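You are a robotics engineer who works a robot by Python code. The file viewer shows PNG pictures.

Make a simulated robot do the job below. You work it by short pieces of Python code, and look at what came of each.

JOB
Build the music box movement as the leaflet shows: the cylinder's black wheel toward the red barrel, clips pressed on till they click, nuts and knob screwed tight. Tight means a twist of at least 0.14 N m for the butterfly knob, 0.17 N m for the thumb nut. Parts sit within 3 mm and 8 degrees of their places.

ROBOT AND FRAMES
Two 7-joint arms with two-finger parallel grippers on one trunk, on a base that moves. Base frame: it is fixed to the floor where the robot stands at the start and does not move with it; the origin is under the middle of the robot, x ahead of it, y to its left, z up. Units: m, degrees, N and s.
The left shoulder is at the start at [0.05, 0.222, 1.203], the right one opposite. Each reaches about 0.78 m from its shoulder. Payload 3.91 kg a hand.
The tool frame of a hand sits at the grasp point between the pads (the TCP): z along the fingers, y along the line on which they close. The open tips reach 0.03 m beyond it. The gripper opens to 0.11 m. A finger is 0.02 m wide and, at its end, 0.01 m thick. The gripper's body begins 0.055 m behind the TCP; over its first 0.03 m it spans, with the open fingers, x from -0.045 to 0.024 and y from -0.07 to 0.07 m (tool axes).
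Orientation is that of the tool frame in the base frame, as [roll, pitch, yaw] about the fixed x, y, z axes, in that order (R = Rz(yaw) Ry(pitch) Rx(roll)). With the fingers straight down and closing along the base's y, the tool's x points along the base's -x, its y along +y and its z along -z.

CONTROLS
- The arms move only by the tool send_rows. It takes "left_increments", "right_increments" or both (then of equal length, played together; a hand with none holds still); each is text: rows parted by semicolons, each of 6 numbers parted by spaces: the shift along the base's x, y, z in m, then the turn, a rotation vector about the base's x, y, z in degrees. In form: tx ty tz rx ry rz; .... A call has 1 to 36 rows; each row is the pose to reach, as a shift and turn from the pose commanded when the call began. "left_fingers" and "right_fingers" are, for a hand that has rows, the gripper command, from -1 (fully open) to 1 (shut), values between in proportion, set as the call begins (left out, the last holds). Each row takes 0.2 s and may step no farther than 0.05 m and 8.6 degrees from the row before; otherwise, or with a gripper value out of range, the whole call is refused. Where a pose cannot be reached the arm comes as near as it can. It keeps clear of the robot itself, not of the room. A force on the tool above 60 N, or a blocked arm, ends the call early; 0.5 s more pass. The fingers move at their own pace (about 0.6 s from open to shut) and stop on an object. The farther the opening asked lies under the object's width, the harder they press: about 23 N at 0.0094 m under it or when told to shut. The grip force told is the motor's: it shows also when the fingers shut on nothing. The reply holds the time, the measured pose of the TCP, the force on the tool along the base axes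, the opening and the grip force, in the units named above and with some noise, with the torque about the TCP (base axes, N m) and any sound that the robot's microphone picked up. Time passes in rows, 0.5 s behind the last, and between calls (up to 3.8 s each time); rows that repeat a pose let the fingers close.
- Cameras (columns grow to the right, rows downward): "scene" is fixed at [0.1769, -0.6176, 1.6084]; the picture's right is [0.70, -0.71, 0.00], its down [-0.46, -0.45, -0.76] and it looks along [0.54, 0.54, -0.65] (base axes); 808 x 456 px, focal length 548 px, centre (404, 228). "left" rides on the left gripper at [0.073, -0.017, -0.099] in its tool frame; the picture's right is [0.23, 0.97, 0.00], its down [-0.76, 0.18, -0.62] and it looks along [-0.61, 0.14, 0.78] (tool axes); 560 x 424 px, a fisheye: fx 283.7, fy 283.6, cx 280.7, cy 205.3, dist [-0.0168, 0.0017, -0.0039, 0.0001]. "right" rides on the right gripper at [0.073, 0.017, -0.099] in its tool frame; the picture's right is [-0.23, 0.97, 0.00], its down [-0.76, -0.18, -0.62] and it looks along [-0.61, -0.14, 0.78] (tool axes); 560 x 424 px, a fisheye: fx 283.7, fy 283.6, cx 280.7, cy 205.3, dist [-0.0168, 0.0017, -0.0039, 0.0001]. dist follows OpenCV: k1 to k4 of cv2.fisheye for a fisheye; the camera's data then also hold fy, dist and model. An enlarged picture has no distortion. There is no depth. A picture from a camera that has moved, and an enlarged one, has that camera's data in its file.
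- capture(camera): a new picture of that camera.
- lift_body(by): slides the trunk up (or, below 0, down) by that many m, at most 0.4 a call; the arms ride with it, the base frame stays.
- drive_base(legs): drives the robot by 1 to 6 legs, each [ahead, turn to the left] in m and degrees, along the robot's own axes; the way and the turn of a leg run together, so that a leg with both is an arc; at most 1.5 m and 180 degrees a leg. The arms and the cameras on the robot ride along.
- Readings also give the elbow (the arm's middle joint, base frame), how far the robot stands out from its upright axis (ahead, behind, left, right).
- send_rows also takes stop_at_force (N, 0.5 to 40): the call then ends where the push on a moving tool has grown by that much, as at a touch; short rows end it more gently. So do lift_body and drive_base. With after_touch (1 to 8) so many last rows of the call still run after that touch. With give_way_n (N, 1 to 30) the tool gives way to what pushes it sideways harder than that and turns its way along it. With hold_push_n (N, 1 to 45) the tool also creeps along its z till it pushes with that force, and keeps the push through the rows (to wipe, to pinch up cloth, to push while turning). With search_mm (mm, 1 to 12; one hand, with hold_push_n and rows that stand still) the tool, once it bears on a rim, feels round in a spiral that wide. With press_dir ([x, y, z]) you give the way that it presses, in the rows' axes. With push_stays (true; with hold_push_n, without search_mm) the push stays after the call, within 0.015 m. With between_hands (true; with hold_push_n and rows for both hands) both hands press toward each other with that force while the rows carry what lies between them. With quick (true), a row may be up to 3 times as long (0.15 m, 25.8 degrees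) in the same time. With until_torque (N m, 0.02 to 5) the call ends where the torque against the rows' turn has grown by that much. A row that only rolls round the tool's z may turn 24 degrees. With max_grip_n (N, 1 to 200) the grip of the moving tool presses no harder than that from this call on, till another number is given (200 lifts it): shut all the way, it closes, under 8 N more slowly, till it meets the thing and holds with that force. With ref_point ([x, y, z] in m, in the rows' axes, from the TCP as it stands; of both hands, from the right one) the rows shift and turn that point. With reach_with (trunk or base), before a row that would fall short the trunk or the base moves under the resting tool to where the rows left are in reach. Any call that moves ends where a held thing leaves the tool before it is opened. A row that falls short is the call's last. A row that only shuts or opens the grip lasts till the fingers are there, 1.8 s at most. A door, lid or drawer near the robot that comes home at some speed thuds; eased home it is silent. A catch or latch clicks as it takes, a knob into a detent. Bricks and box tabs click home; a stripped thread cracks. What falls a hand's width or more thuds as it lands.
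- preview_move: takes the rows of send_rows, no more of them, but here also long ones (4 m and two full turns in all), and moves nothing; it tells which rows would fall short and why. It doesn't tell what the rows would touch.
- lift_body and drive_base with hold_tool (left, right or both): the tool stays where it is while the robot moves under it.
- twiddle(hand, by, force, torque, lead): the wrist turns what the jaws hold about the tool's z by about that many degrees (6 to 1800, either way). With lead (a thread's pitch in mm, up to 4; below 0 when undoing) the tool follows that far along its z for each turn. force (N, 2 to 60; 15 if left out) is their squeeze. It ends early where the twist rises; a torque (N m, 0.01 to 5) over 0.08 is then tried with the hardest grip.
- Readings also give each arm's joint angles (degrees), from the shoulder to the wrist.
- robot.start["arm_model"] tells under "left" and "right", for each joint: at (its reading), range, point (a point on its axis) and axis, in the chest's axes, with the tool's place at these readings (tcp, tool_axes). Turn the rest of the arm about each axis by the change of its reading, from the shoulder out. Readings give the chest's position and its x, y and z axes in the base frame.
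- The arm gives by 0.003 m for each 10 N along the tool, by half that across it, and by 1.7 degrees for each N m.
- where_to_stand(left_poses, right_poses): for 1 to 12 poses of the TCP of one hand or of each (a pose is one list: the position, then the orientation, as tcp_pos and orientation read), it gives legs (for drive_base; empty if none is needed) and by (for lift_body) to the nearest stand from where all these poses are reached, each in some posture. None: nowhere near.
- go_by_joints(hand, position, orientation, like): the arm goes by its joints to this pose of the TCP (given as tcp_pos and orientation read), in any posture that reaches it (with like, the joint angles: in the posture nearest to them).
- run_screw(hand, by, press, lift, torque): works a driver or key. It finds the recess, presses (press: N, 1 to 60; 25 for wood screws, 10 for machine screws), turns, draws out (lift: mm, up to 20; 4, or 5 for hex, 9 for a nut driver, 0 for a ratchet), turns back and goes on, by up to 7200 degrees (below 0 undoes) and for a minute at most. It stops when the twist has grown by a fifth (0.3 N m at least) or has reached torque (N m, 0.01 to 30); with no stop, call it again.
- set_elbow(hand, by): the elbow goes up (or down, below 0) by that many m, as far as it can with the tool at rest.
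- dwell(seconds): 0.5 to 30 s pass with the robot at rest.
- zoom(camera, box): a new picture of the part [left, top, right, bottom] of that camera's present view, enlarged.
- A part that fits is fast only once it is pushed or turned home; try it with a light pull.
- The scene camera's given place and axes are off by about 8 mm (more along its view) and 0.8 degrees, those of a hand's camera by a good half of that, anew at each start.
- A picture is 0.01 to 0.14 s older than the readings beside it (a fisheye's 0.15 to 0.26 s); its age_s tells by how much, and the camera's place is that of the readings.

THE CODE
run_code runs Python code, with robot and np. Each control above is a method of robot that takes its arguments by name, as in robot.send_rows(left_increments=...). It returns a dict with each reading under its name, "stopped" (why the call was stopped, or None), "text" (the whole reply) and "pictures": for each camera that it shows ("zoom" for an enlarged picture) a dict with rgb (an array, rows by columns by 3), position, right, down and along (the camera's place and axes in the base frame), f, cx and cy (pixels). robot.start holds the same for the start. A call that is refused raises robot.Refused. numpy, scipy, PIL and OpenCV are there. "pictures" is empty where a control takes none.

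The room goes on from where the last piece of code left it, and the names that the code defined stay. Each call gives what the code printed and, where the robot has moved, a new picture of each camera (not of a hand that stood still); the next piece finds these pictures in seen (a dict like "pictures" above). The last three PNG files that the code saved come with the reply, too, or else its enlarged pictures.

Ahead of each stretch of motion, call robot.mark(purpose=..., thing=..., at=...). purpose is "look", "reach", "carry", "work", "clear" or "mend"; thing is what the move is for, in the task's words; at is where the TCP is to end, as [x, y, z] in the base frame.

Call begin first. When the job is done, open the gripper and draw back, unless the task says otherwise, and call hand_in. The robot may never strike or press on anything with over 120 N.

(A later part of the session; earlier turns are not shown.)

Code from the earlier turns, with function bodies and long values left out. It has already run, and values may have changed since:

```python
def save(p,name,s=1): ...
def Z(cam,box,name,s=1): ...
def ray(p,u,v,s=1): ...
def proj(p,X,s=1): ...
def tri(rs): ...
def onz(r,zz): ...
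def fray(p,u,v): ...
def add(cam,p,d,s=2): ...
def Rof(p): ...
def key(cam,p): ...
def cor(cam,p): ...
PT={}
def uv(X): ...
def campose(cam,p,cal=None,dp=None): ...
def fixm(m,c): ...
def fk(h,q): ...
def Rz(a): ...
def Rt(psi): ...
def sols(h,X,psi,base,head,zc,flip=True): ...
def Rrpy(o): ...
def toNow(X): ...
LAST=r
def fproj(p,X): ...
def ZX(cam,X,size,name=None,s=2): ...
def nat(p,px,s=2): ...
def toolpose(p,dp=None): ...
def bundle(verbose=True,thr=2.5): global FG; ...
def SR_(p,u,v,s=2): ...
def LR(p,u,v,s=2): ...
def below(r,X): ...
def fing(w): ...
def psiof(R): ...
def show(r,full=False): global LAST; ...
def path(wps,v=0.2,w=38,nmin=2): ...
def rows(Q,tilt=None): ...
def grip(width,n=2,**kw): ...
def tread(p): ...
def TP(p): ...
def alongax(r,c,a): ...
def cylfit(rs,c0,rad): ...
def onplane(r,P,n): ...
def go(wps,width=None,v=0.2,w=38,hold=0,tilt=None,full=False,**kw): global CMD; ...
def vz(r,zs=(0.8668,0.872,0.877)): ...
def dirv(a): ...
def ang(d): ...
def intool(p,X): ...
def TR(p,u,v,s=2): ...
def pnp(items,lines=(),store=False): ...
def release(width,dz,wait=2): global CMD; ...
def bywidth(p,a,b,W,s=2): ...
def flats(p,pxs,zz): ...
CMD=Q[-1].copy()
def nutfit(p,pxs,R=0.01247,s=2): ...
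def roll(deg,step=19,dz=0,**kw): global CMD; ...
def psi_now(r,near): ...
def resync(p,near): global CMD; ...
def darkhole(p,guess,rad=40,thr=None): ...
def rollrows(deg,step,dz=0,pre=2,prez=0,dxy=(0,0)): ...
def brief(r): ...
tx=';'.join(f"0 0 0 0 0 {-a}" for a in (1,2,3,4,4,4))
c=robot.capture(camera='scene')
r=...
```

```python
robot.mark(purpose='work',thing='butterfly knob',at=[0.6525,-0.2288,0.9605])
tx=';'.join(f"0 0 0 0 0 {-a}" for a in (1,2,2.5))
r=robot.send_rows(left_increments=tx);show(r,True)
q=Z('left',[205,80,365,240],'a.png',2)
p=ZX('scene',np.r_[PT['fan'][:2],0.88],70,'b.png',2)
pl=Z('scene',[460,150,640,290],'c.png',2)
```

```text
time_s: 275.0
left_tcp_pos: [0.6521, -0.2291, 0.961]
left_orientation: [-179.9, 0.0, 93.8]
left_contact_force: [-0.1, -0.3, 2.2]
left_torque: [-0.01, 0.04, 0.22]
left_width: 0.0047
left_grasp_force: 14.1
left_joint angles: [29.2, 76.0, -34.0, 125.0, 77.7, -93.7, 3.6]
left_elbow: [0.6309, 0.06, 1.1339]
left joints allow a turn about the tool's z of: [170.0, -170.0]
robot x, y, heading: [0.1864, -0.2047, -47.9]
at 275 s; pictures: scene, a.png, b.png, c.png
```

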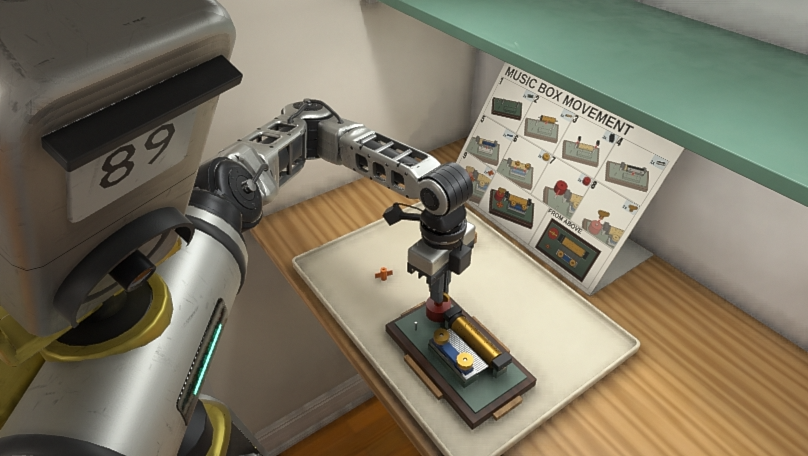

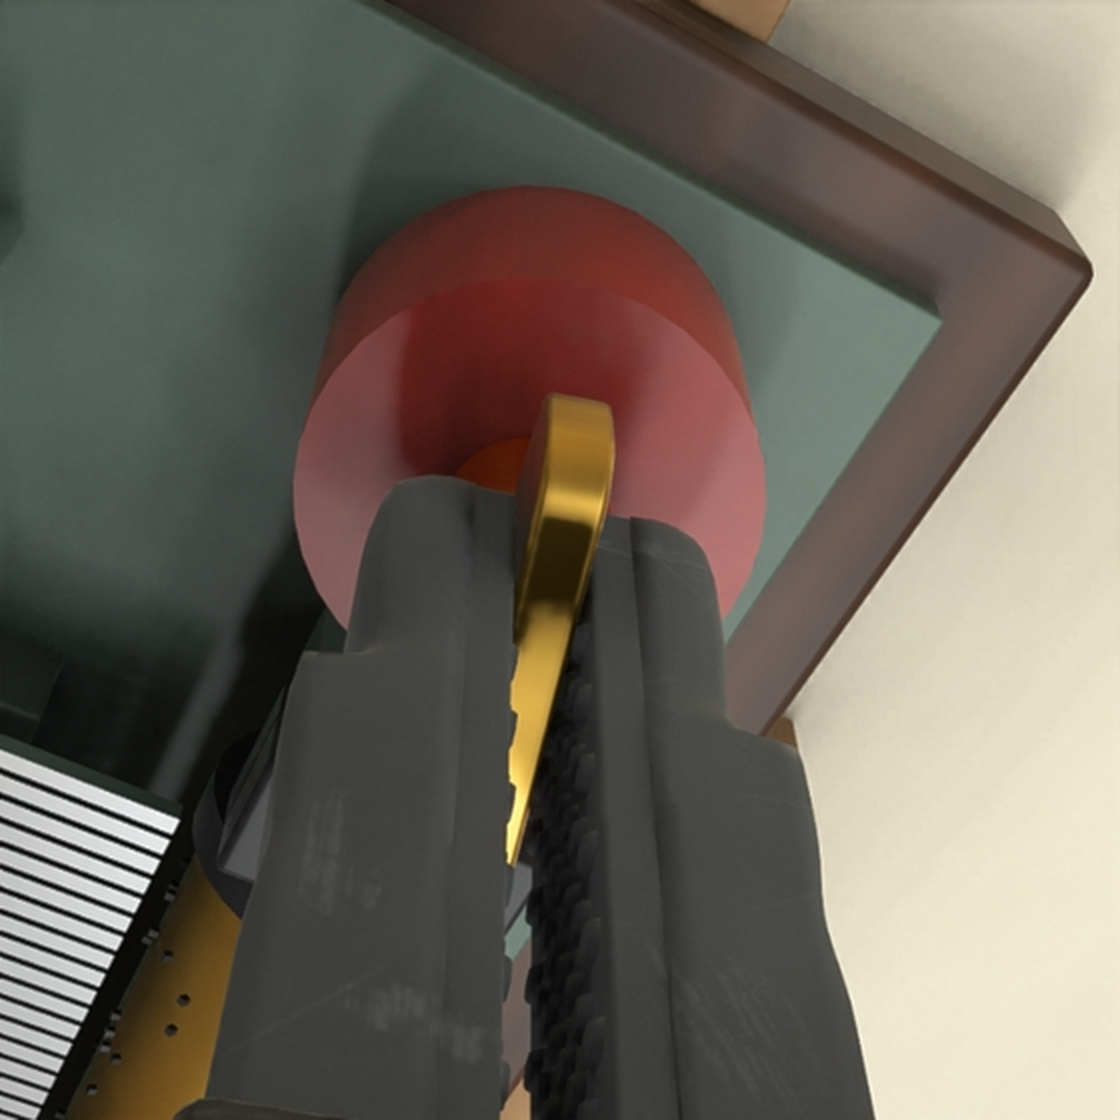

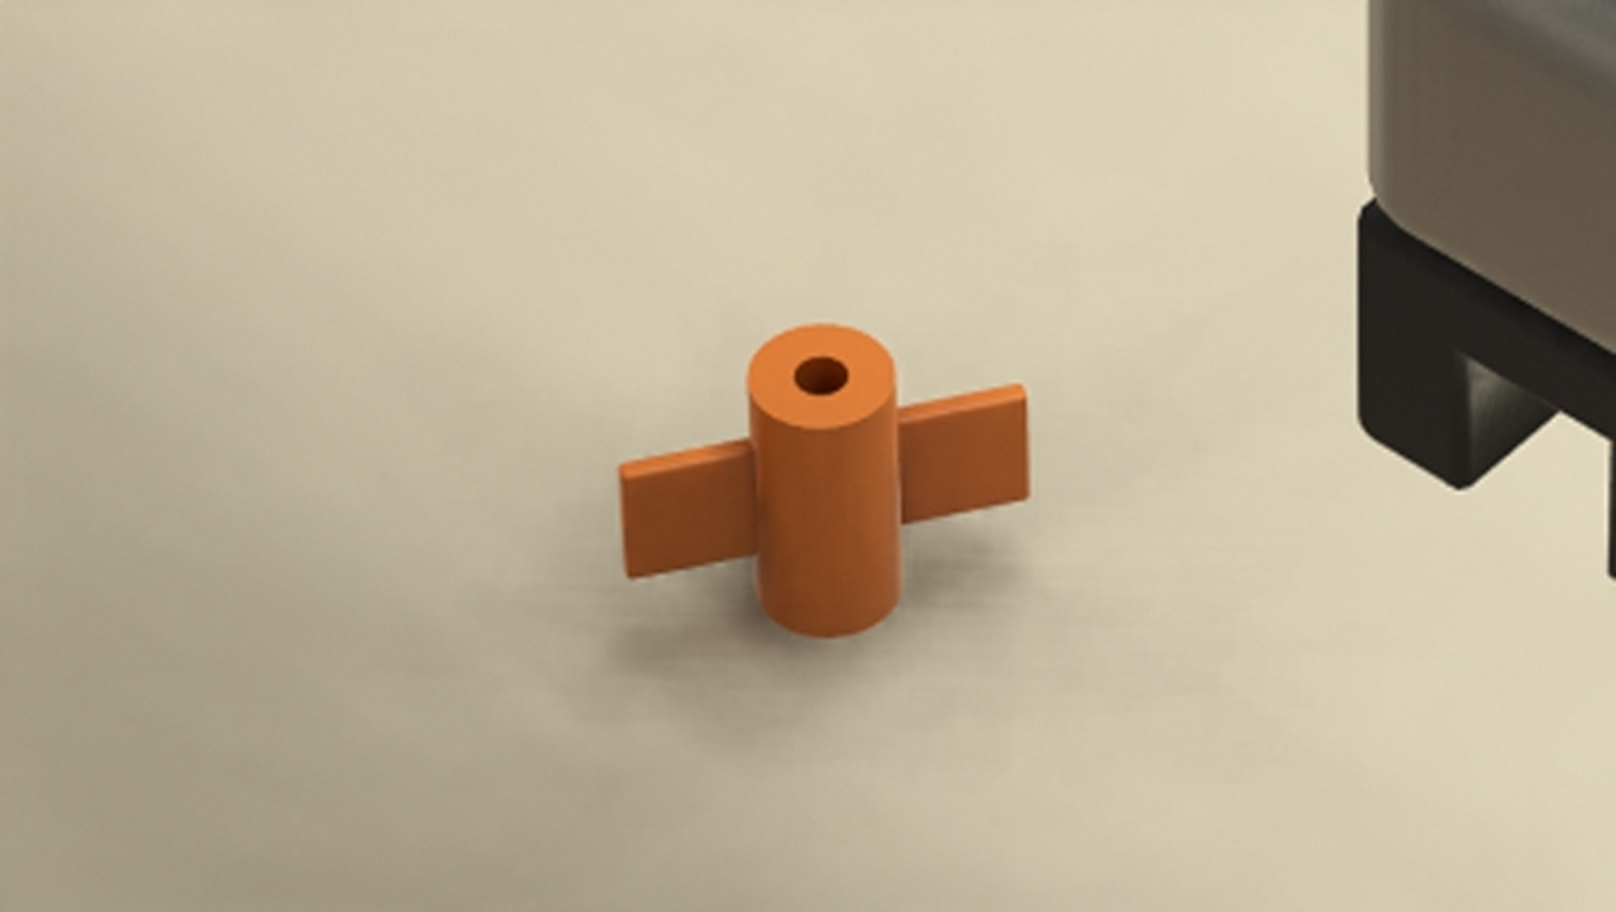

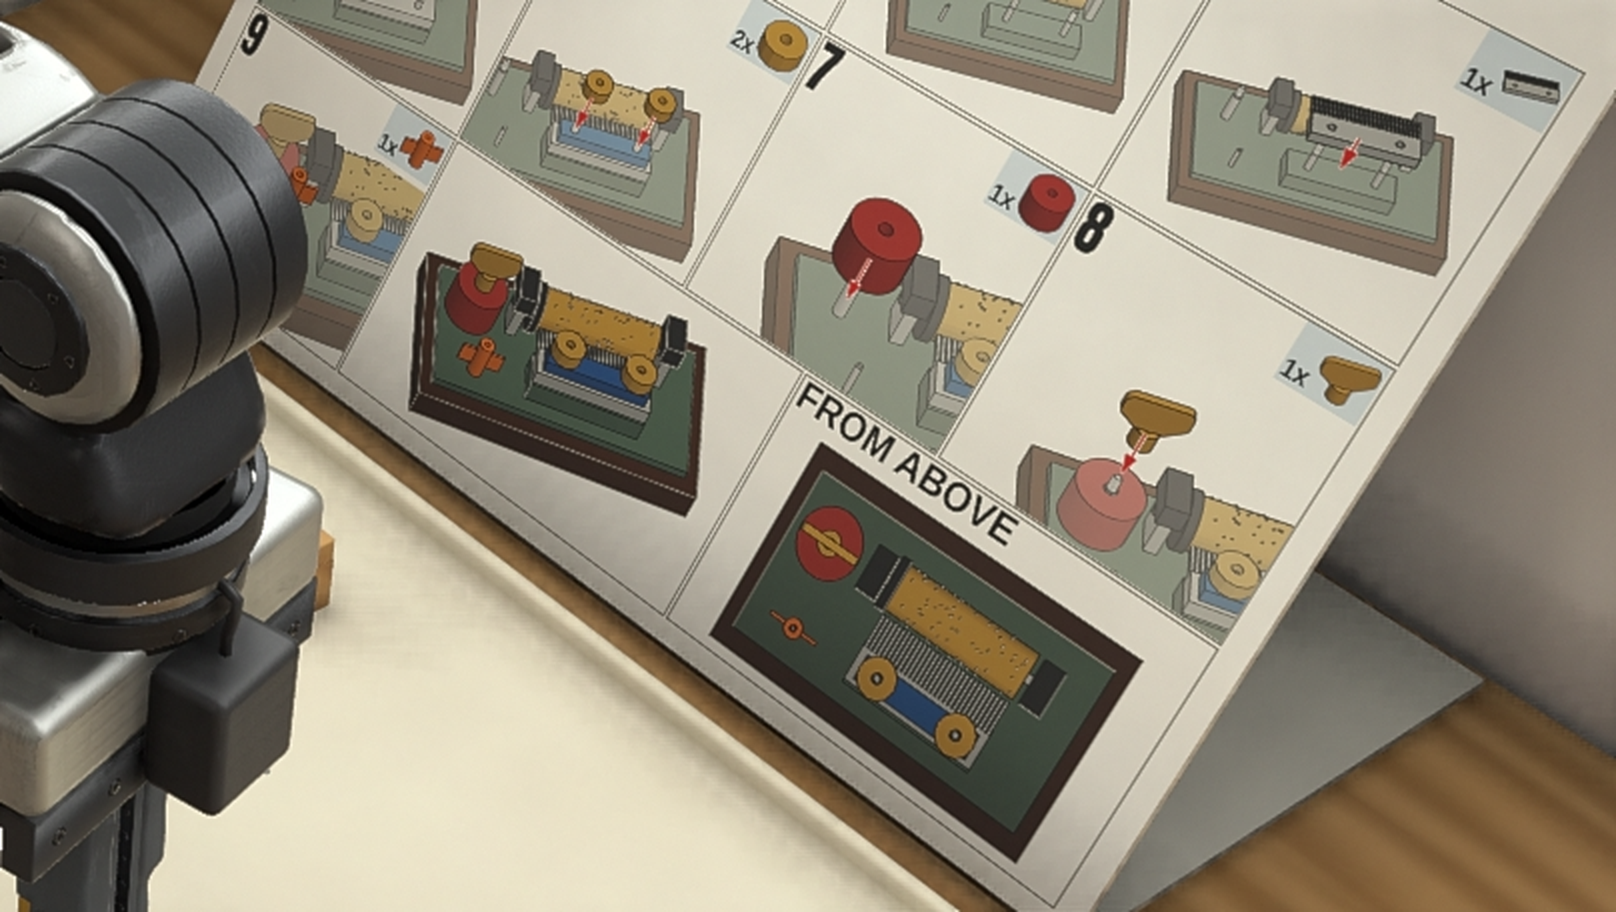

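```python
tl=resync(q,-86);print(CMD,tl)
print(PT)
```

```text
[  0.6517  -0.2286   0.961  -86.2   ] [np.float64(0.04205579184673592), np.float64(-0.028414315275916625)]
{'arbor': array([ 0.6527, -0.2291,  0.9226]), 'bLb': array([ 0.656 , -0.2641,  0.9169]), 'bLf': array([ 0.6418, -0.2616,  0.9169]), 'bRb': array([ 0.6361, -0.3787,  0.9169]), 'bRf': array([ 0.6218, -0.3761,  0.9169]), 'barA': array([ 0.8473, -0.2454,  0.8742]), 'barB': array([ 0.8526, -0.3012,  0.8742]), 'barrel': array([ 0.7748, -0.116 ,  0.8905]), 'benchBL': array([ 0.6126, -0.2722,  0.9021]), 'benchBR': array([ 0.5971, -0.3604,  0.9019]), 'benchFL': array([ 0.5854, -0.2673,  0.902 ]), 'benchFR': array([ 0.57  , -0.3556,  0.902 ]), 'c1a': array([0.7426, 0.027 , 0.8792]), 'c1b': array([0.7662, 0.0129, 0.8791]), 'c1c': array([0.7593, 0.0011, 0.8792]), 'c1d': array([0.7355, 0.0152, 0.8793]), 'c2a': array([ 0.6549, -0.4338,  0.8792]), 'c2b': array([ 0.6733, -0.4554,  0.8792]), 'c2c': array([ 0.6624, -0.464 ,  0.8793]), 'c2d': array([ 0.6443, -0.4424,  0.8793]), 'combA': array([ 0.7344, -0.235 ,  0.8753]), 'combB': array([ 0.7896, -0.2253,  0.8753]), 'fan': array([ 0.6603, -0.0873,  0.8905]), 'nut1': array([ 0.7947, -0.0181,  0.8796]), 'nut2': array([ 0.8699, -0.2065,  0.8795]), 'pin': array([ 0.6004, -0.2271,  0.9072]), 'plateBL': array([ 0.6886, -0.2092,  0.889 ]), 'plateBR': array([ 0.6532, -0.4109,  0.889 ]), 'plateFL': array([ 0.5865, -0.1913,  0.8891]), 'plateFR': array([ 0.5512, -0.3929,  0.889 ]), 'studL': array([ 0.5951, -0.2861,  0.9296]), 'studR': array([ 0.5855, -0.3412,  0.9296]), 'crLb': array([ 0.8775, -0.0289,  0.8926]), 'crLf': array([ 0.8631, -0.0263,  0.8925]), 'crRb': array([ 0.8574, -0.1431,  0.8925]), 'crRf': array([ 0.8432, -0.1406,  0.8925])}
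at 275 s; pictures: none, as the robot has not moved
```

```python
print(onz(SR_(p,821.5,375.5),0.8905), onz(SR_(p,622,466),0.8845), onz(SR_(p,1021,386),0.8845))
CMD=np.array([0.6520,-0.2289,0.9608,-86.6])
F0=PT['fan']
wps=[[0.652,-0.2289,1.005,-86.6],[F0[0],F0[1],0.995,-29.6],[F0[0],F0[1],0.94,-29.6],[F0[0],F0[1],0.9105,-29.6]]
Q=np.vstack([CMD,path(wps,0.16,38)]);print(np.round(Q,4))
pv=robot.preview_move(left_increments=rows(Q))['text'];print(pv);assert 'every row' in pv
robot.mark(purpose='reach',thing='orange fan',at=[float(F0[0]),float(F0[1]),0.9105])
r=robot.send_rows(left_increments=rows(Q),left_fingers=fing(0.034));brief(r)
assert not r['stopped'];CMD=Q[-1].copy()
q=Z('left',[205,80,365,240],'a.png',2)
p=ZX('scene',np.r_[PT['fan'][:2],0.885],80,'b.png',2)
```

```text
[ 0.6604 -0.0876  0.8905] [ 0.6459 -0.079   0.8845] [ 0.675  -0.0956  0.8845]
[[  0.652   -0.2289   0.9608 -86.6   ]
 [  0.6521  -0.2277   0.9714 -86.1213]
 [  0.6528  -0.2155   0.9899 -81.2229]
 [  0.6538  -0.1975   0.9979 -73.9478]
 [  0.6549  -0.1794   1.0003 -66.6728]
 [  0.656   -0.1613   1.0002 -59.3977]
 [  0.657   -0.1432   0.9986 -52.1227]
 [  0.6581  -0.1251   0.9957 -44.8476]
 [  0.6592  -0.1071   0.9903 -37.5726]
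 [  0.6602  -0.0892   0.9761 -30.3939]
 [  0.6603  -0.0873   0.9457 -29.6   ]
 [  0.6603  -0.0873   0.9212 -29.6   ]
 [  0.6603  -0.0873   0.9105 -29.6   ]]
every row is in reach
t 278.2 tcp [0.6607, -0.0872, 0.9114] [-179.7, 0.2, 150.0] F [-0.2, 0.5, 0.8] w 0.0342 g 0.0 stop None ["left joints allow a turn about the tool's z of: [210.0, -130.0]"]
   torque [0.0, 0.0, 0.02] q [23.2, 110.7, -60.6, 127.5, 84.2, -50.0, 42.8]
at 278 s; pictures: scene, left, a.png, b.png
```

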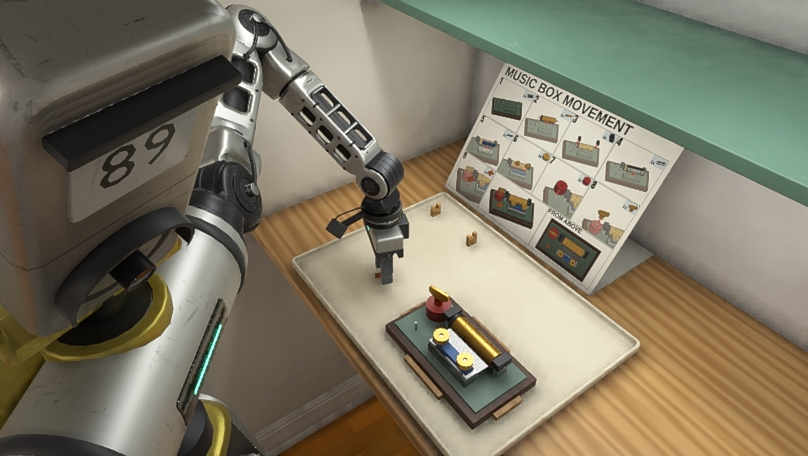

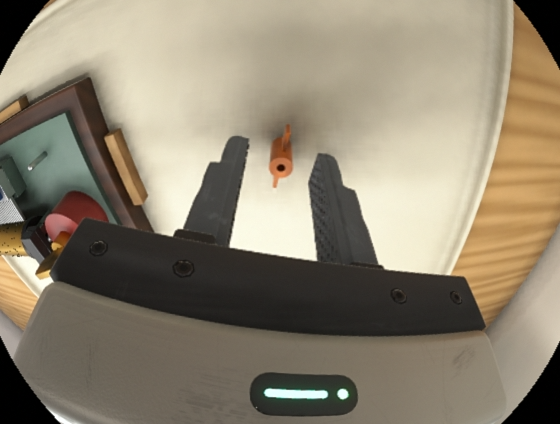

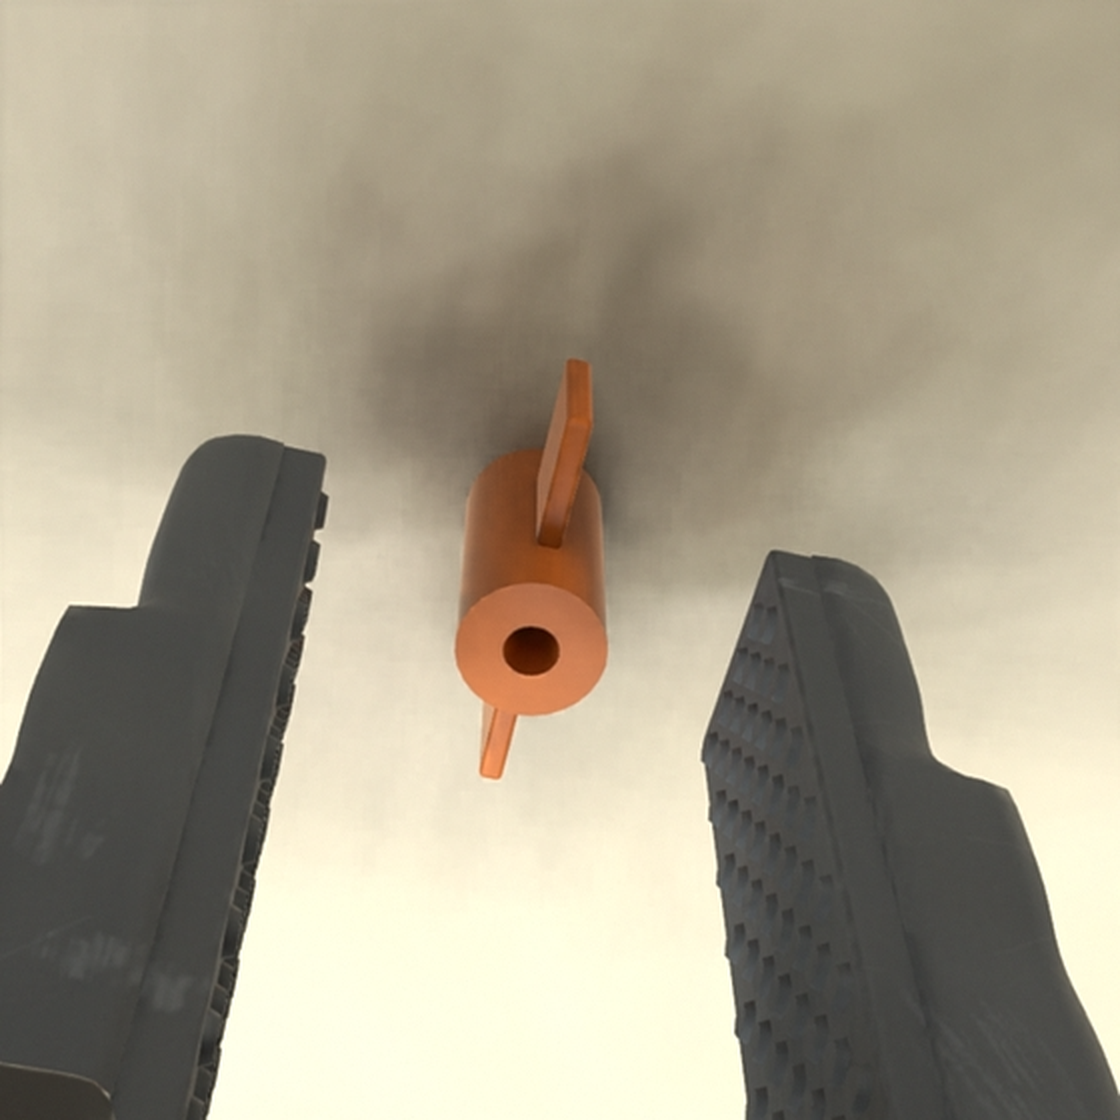

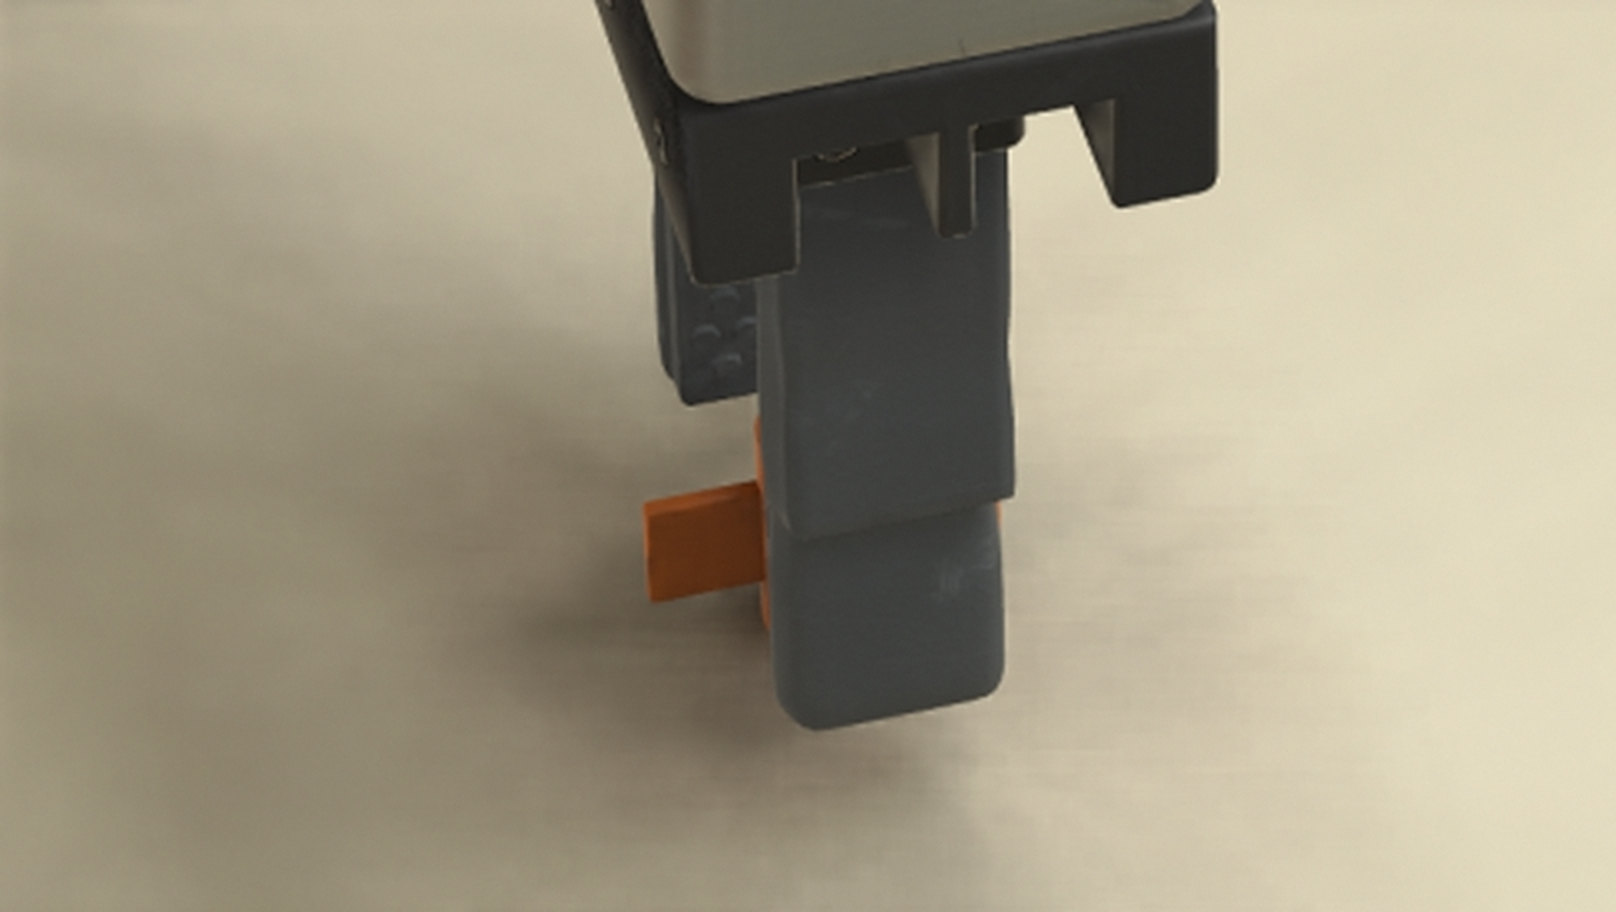

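```python
h=darkhole(q,(531,650),rad=22);print(h)
X=onz(LR(q,*h),0.8905);print(X,intool(q,X),TP(q))
o,d=TR(q,*h)
for z in (0.019,0.020,0.021,0.022): print(o+d*(z-o[2])/d[2])
t,R=toolpose(q);print(np.degrees(R[:2,2]),np.degrees(Rrpy(LAST['left_orientation'])[:2,2]))
print(LAST['left_elbow'])
```

```text
[530.6328 650.1888]
[ 0.6573 -0.0873  0.8905] [0.0018 0.0002 0.0205] (array([ 0.6588, -0.0883,  0.911 ]), np.float64(-29.882160229645585), array([-0.077 , -0.3067]))
[0.0027 0.     0.019 ]
[0.0021 0.0002 0.02  ]
[0.0015 0.0003 0.021 ]
[0.001  0.0004 0.022 ]
[-0.077  -0.3067] [ 0.0232 -0.3598]
[0.5753, 0.1167, 1.2874]
at 278 s; pictures: none, as the robot has not moved
```

```python
robot.mark(purpose='reach',thing='orange fan',at=[float(x) for x in CMD[:3]])
r=robot.send_rows(left_increments='0 0 0 0 0 0',left_fingers=1,max_grip_n=13);brief(r)
q=Z('left',[205,80,365,240],'a.png',2)
p=ZX('scene',np.r_[PT['fan'][:2],0.885],80,'b.png',2)
h=darkhole(q,(531,655),rad=22);print(h)
o,d=TR(q,*h)
for z in (0.019,0.020,0.021,0.022): print(o+d*(z-o[2])/d[2])
print(TP(q))
```

```text
t 280.4 tcp [0.6596, -0.087, 0.9108] [-179.7, 0.1, 150.6] F [0.1, 0.5, -0.2] w 0.0113 g 10.4 stop None ["left joints allow a turn about the tool's z of: [210.0, -130.0]"]
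   torque [-0.05, 0.04, -0.02] q [23.2, 110.8, -60.6, 127.6, 84.3, -50.0, 43.1]
[524.8833 669.7667]
[ 0.0009 -0.      0.019 ]
[0.0003 0.0001 0.02  ]
[-0.0003  0.0003  0.021 ]
[-0.0009  0.0004  0.022 ]
(array([ 0.6597, -0.0874,  0.9108]), np.float64(-29.44636017507598), array([-0.0879, -0.2555]))
at 280 s; pictures: scene, left, a.png, b.png
```

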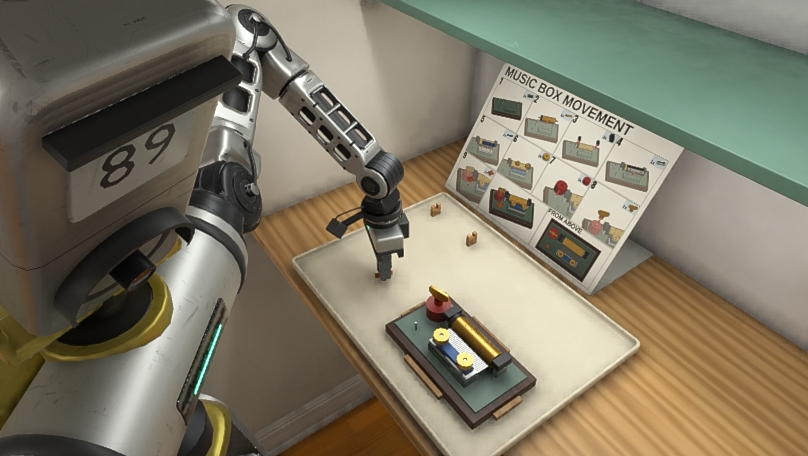

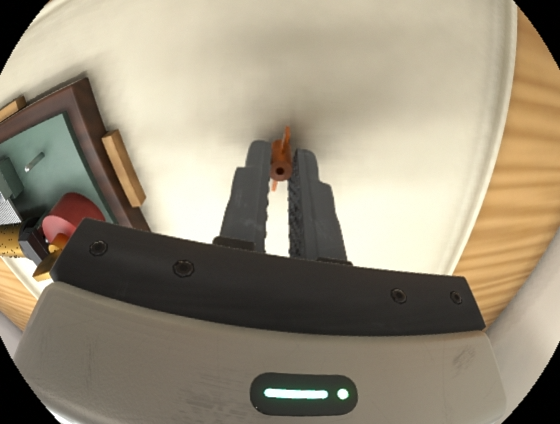

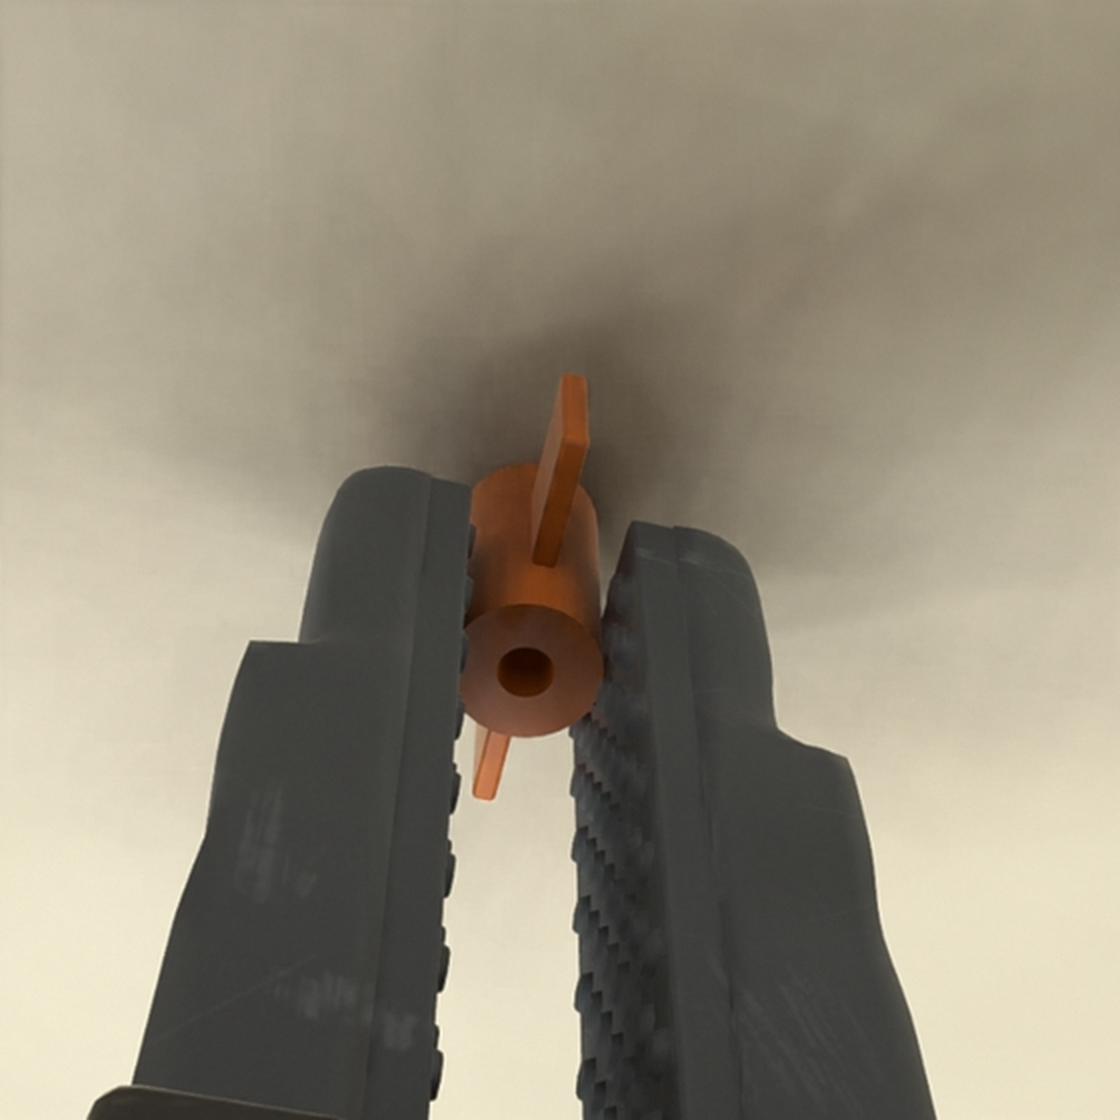

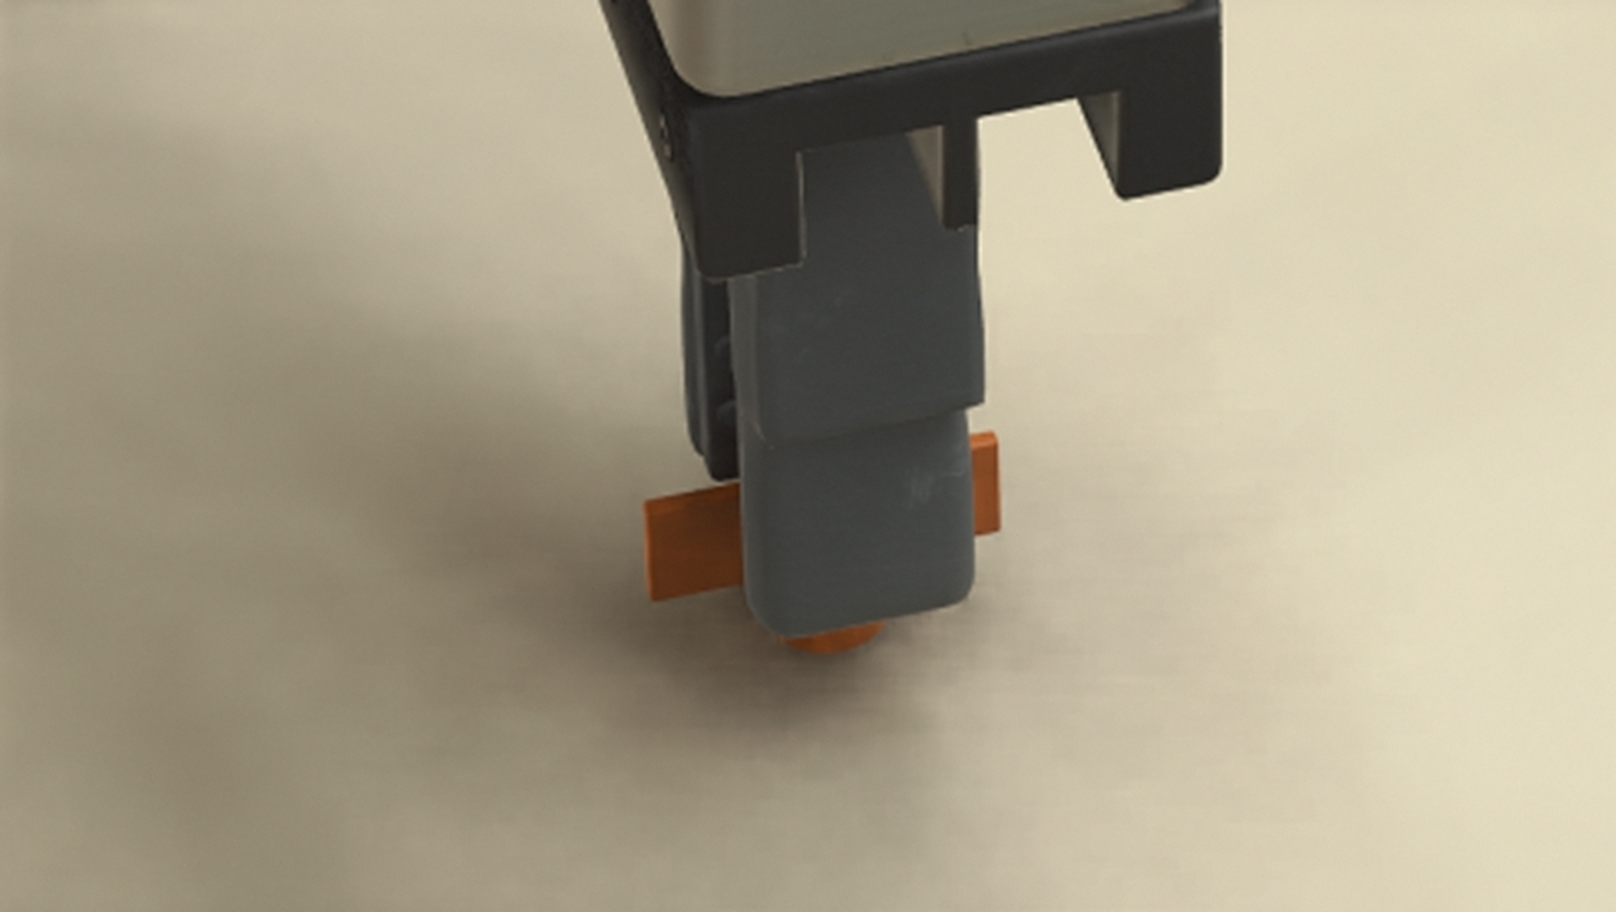

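```python
FH=np.array([0.0001,0.0002,0.0203]);hF=h.copy()
PN=PT['pin']+[0.0003,0.0001,0]
robot.mark(purpose='carry',thing='orange fan',at=[float(PN[0]),float(PN[1]),0.9335])
wps=[[CMD[0],CMD[1],0.965,-29.6],[PN[0]+0.004,PN[1]+0.01,0.99,-96],[PN[0],PN[1],0.975,-99.9],[PN[0],PN[1],0.9615,-99.9]]
Q=path(wps,0.16,38);print(np.round(Q,4))
pv=robot.preview_move(left_increments=rows(Q))['text'];print(pv);assert 'every row' in pv
r=go(wps,v=0.16,hold=1);print(r['left_joint angles'])
q=Z('left',[205,80,365,240],'a.png',2)
q2=Z('left',[130,20,400,290],'c.png',2)
p=ZX('scene',PN+[0,0,0.008],80,'b.png',2)
```

```text
[[  0.66    -0.088    0.9216 -29.9733]
 [  0.6565  -0.0961   0.945  -34.1281]
 [  0.6502  -0.1108   0.961  -41.6752]
 [  0.6439  -0.1256   0.9695 -49.2223]
 [  0.6376  -0.1403   0.9747 -56.7694]
 [  0.6313  -0.1551   0.9781 -64.3165]
 [  0.6249  -0.1698   0.9807 -71.8636]
 [  0.6186  -0.1847   0.9831 -79.4107]
 [  0.6122  -0.1996   0.9848 -86.9577]
 [  0.6058  -0.2147   0.9851 -94.5048]
 [  0.6011  -0.2259   0.9725 -99.4963]
 [  0.6007  -0.227    0.9615 -99.9   ]]
every row is in reach
t 283.3 tcp [0.6017, -0.2267, 0.9598] [-179.9, 0.2, 80.1] F [0.0, 0.7, -0.1] w 0.0111 g 13.5 stop None ["left joints allow a turn about the tool's z of: [170.0, -180.0]"]
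[26.6, 75.4, -33.7, 135.1, 76.4, -94.5, -0.2]
at 283 s; pictures: scene, left, a.png, c.png, b.png
```

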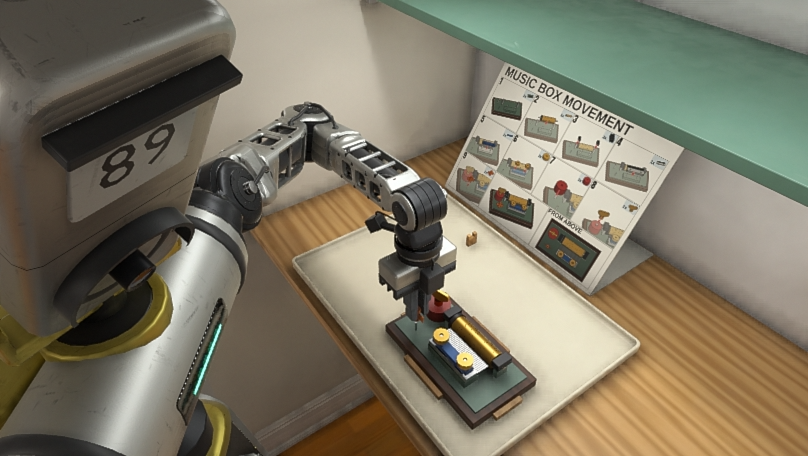

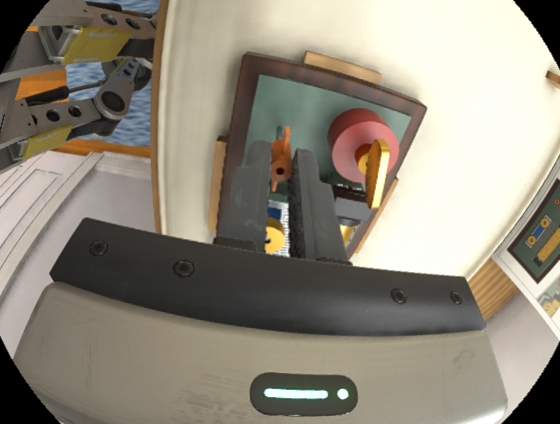

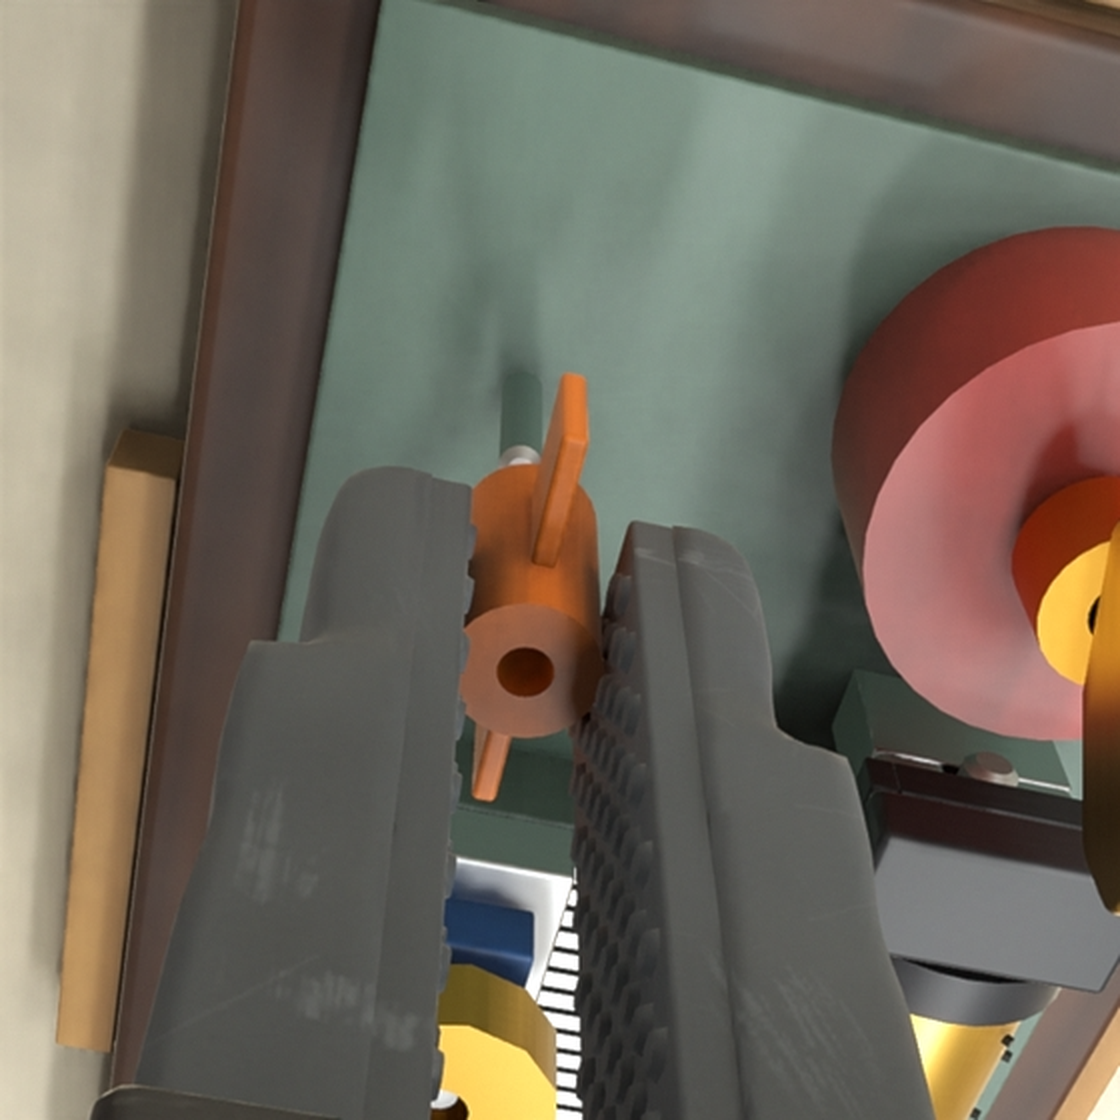

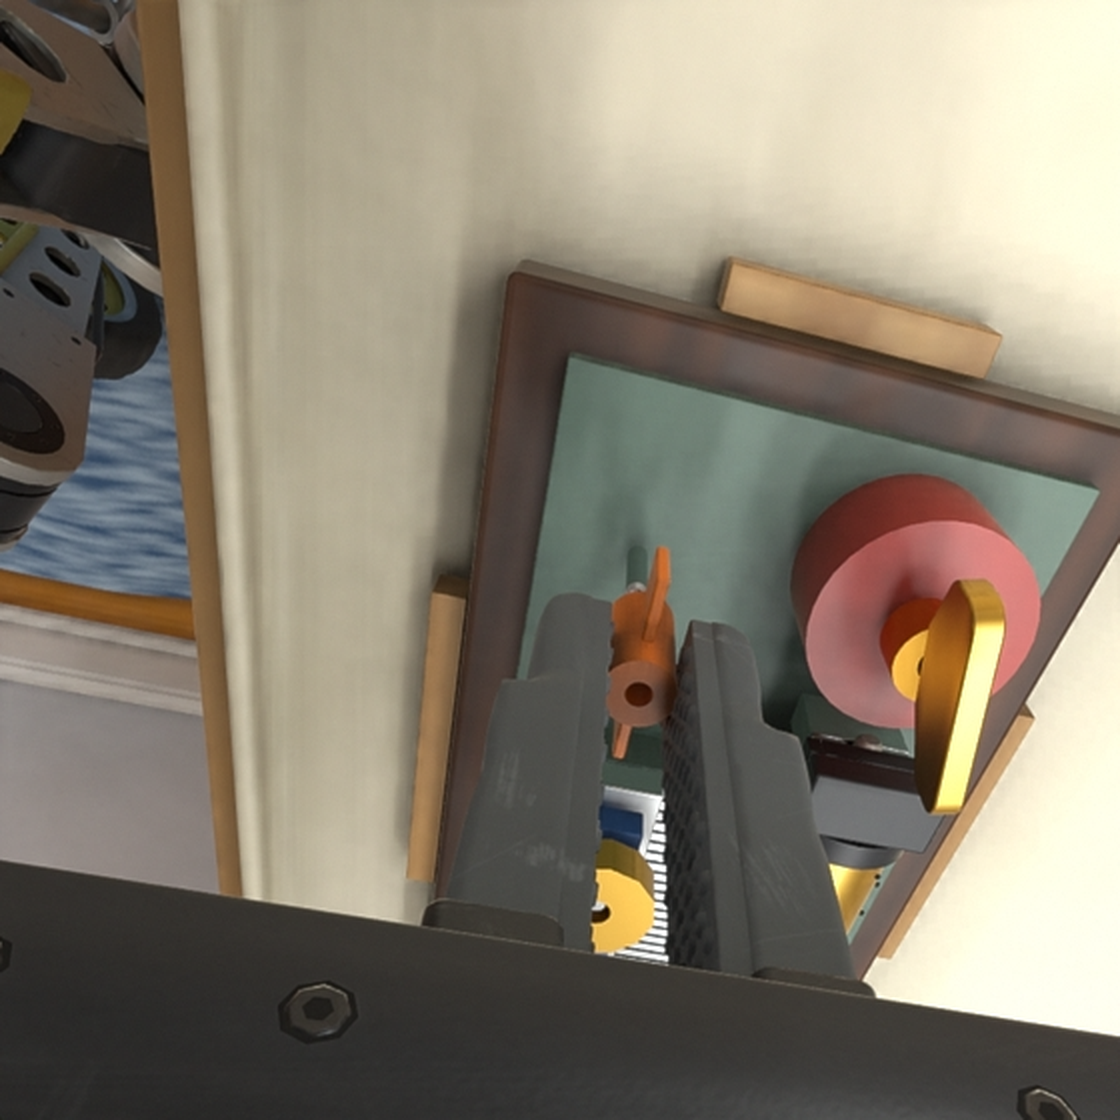

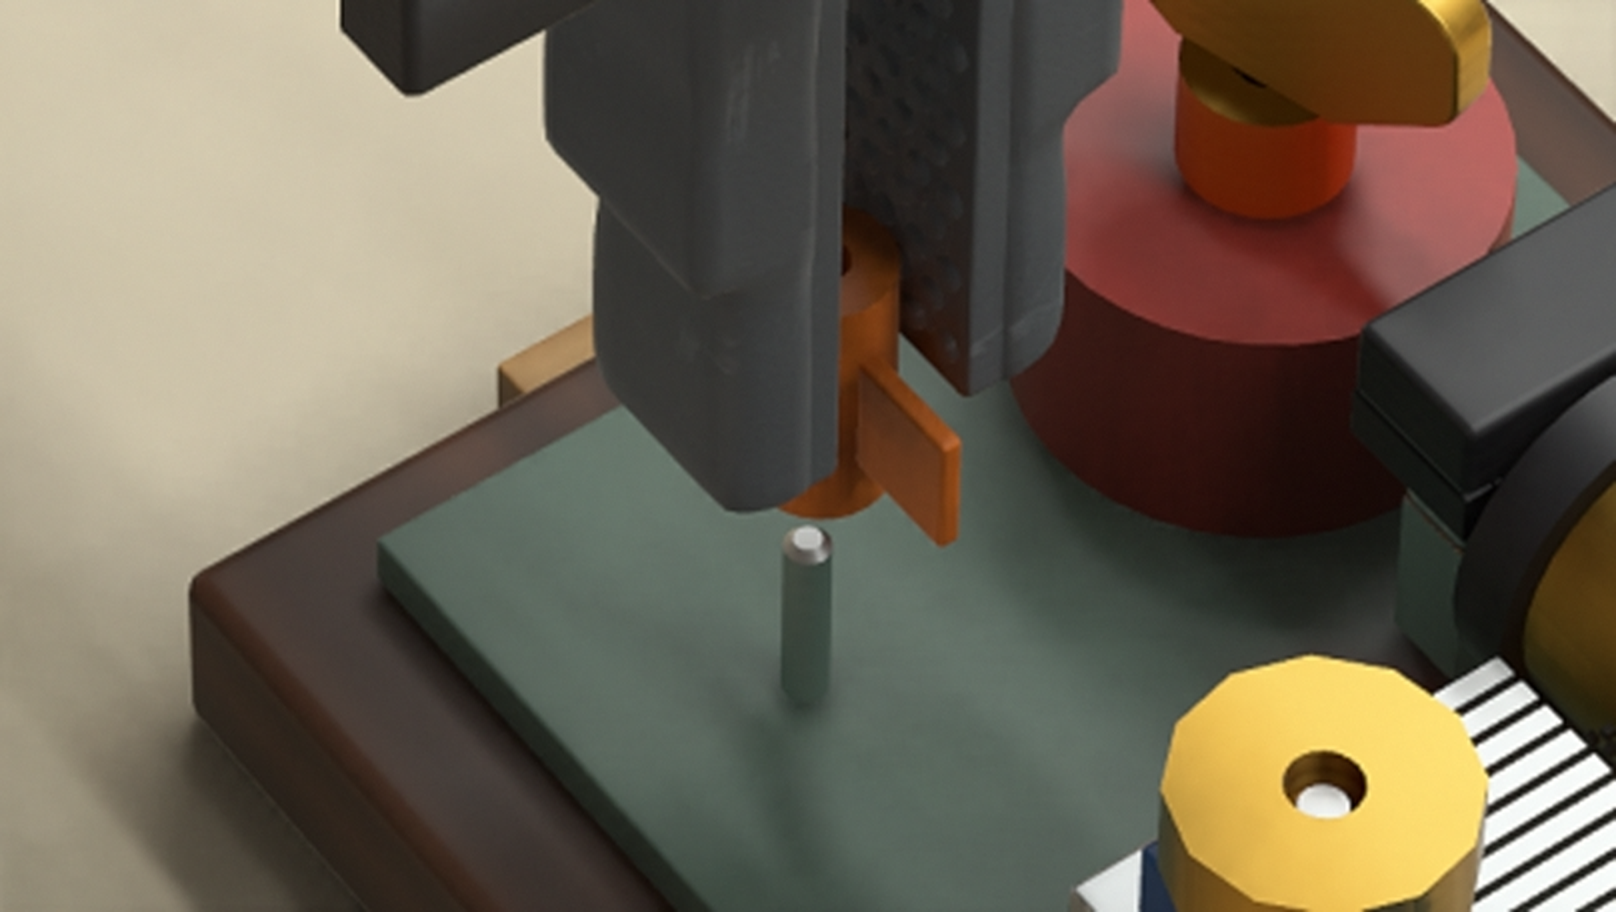

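```python
sh=np.array([0.0003,0.0001,0])
pnp([(q2,PT['plateFL']+sh,(569,357.5)),(q2,PT['plateBL']+sh,(1099,490)),(q,PN-[0,0,0.001],(520,464))],[(q,'plateFL','plateFR',(279,638))])
print('pin scene',onz(SR_(p,807.5,538),0.9072),PN)
h=darkhole(q,(525,670),rad=22);print(h,hF)
Xt,res=tri([LR(q,525,671),SR_(p,824.5,258)]);print('fan top',Xt,res,(Xt-PN)*1000)
Xp,res=tri([LR(q,520,468),SR_(p,807.5,538)]);print('pin',Xp,res)
t,R=toolpose(q);print('by grip',(t+R@FH-PN)*1000)
# overlay
from PIL import Image,ImageDraw
def ov(pic,cam,circles,name,box):
    im=Image.fromarray(pic['rgb']).resize((pic['rgb'].shape[1]*4,pic['rgb'].shape[0]*4),Image.BICUBIC);d=ImageDraw.Draw(im)
    for C,rad in circles:
        for a in np.linspace(0,2*np.pi,40):
            c=proj(cor(cam,pic),C+rad*np.array([np.cos(a),np.sin(a),0]),4);d.ellipse([c[0]-1,c[1]-1,c[0]+1,c[1]+1],fill=(0,255,255))
    im.crop([2*b for b in box]).save(name)
C=[(Xt,0.006),(Xt,0.00225),(Xt-[0,0,0.024],0.006),(Xp-[0,0,0.001],0.002),(Xp-[0,0,0.018],0.002)]
ov(p,'scene',C,'b.png',[600,180,1100,740]);ov(q,'left',C,'a.png',[330,330,730,830])
```

```text
pnp res mm [ 0.04  0.1   0.17 -0.05  0.08  0.08 -0.29] dp [ 0.88 -0.37  1.47 -0.64 -1.22 -0.33]
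tool (array([ 0.6012, -0.2271,  0.9622]), np.float64(-99.91612741799092), array([-0.0754, -0.2707])) -CMD [ 0.51 -0.1   0.72]
pin scene [ 0.6007 -0.227   0.9072] [ 0.6007 -0.227   0.9072]
[525.3535 671.4853] [524.8833 669.7667]
fan top [ 0.6014 -0.2277  0.941 ] [0.0, 0.0] [ 0.6693 -0.7486 33.8037]
pin [ 0.6007 -0.2269  0.9071] [0.0001, 0.0001]
by grip [ 0.6926 -0.1274 34.75  ]
at 283 s; pictures: b.png, a.png
```

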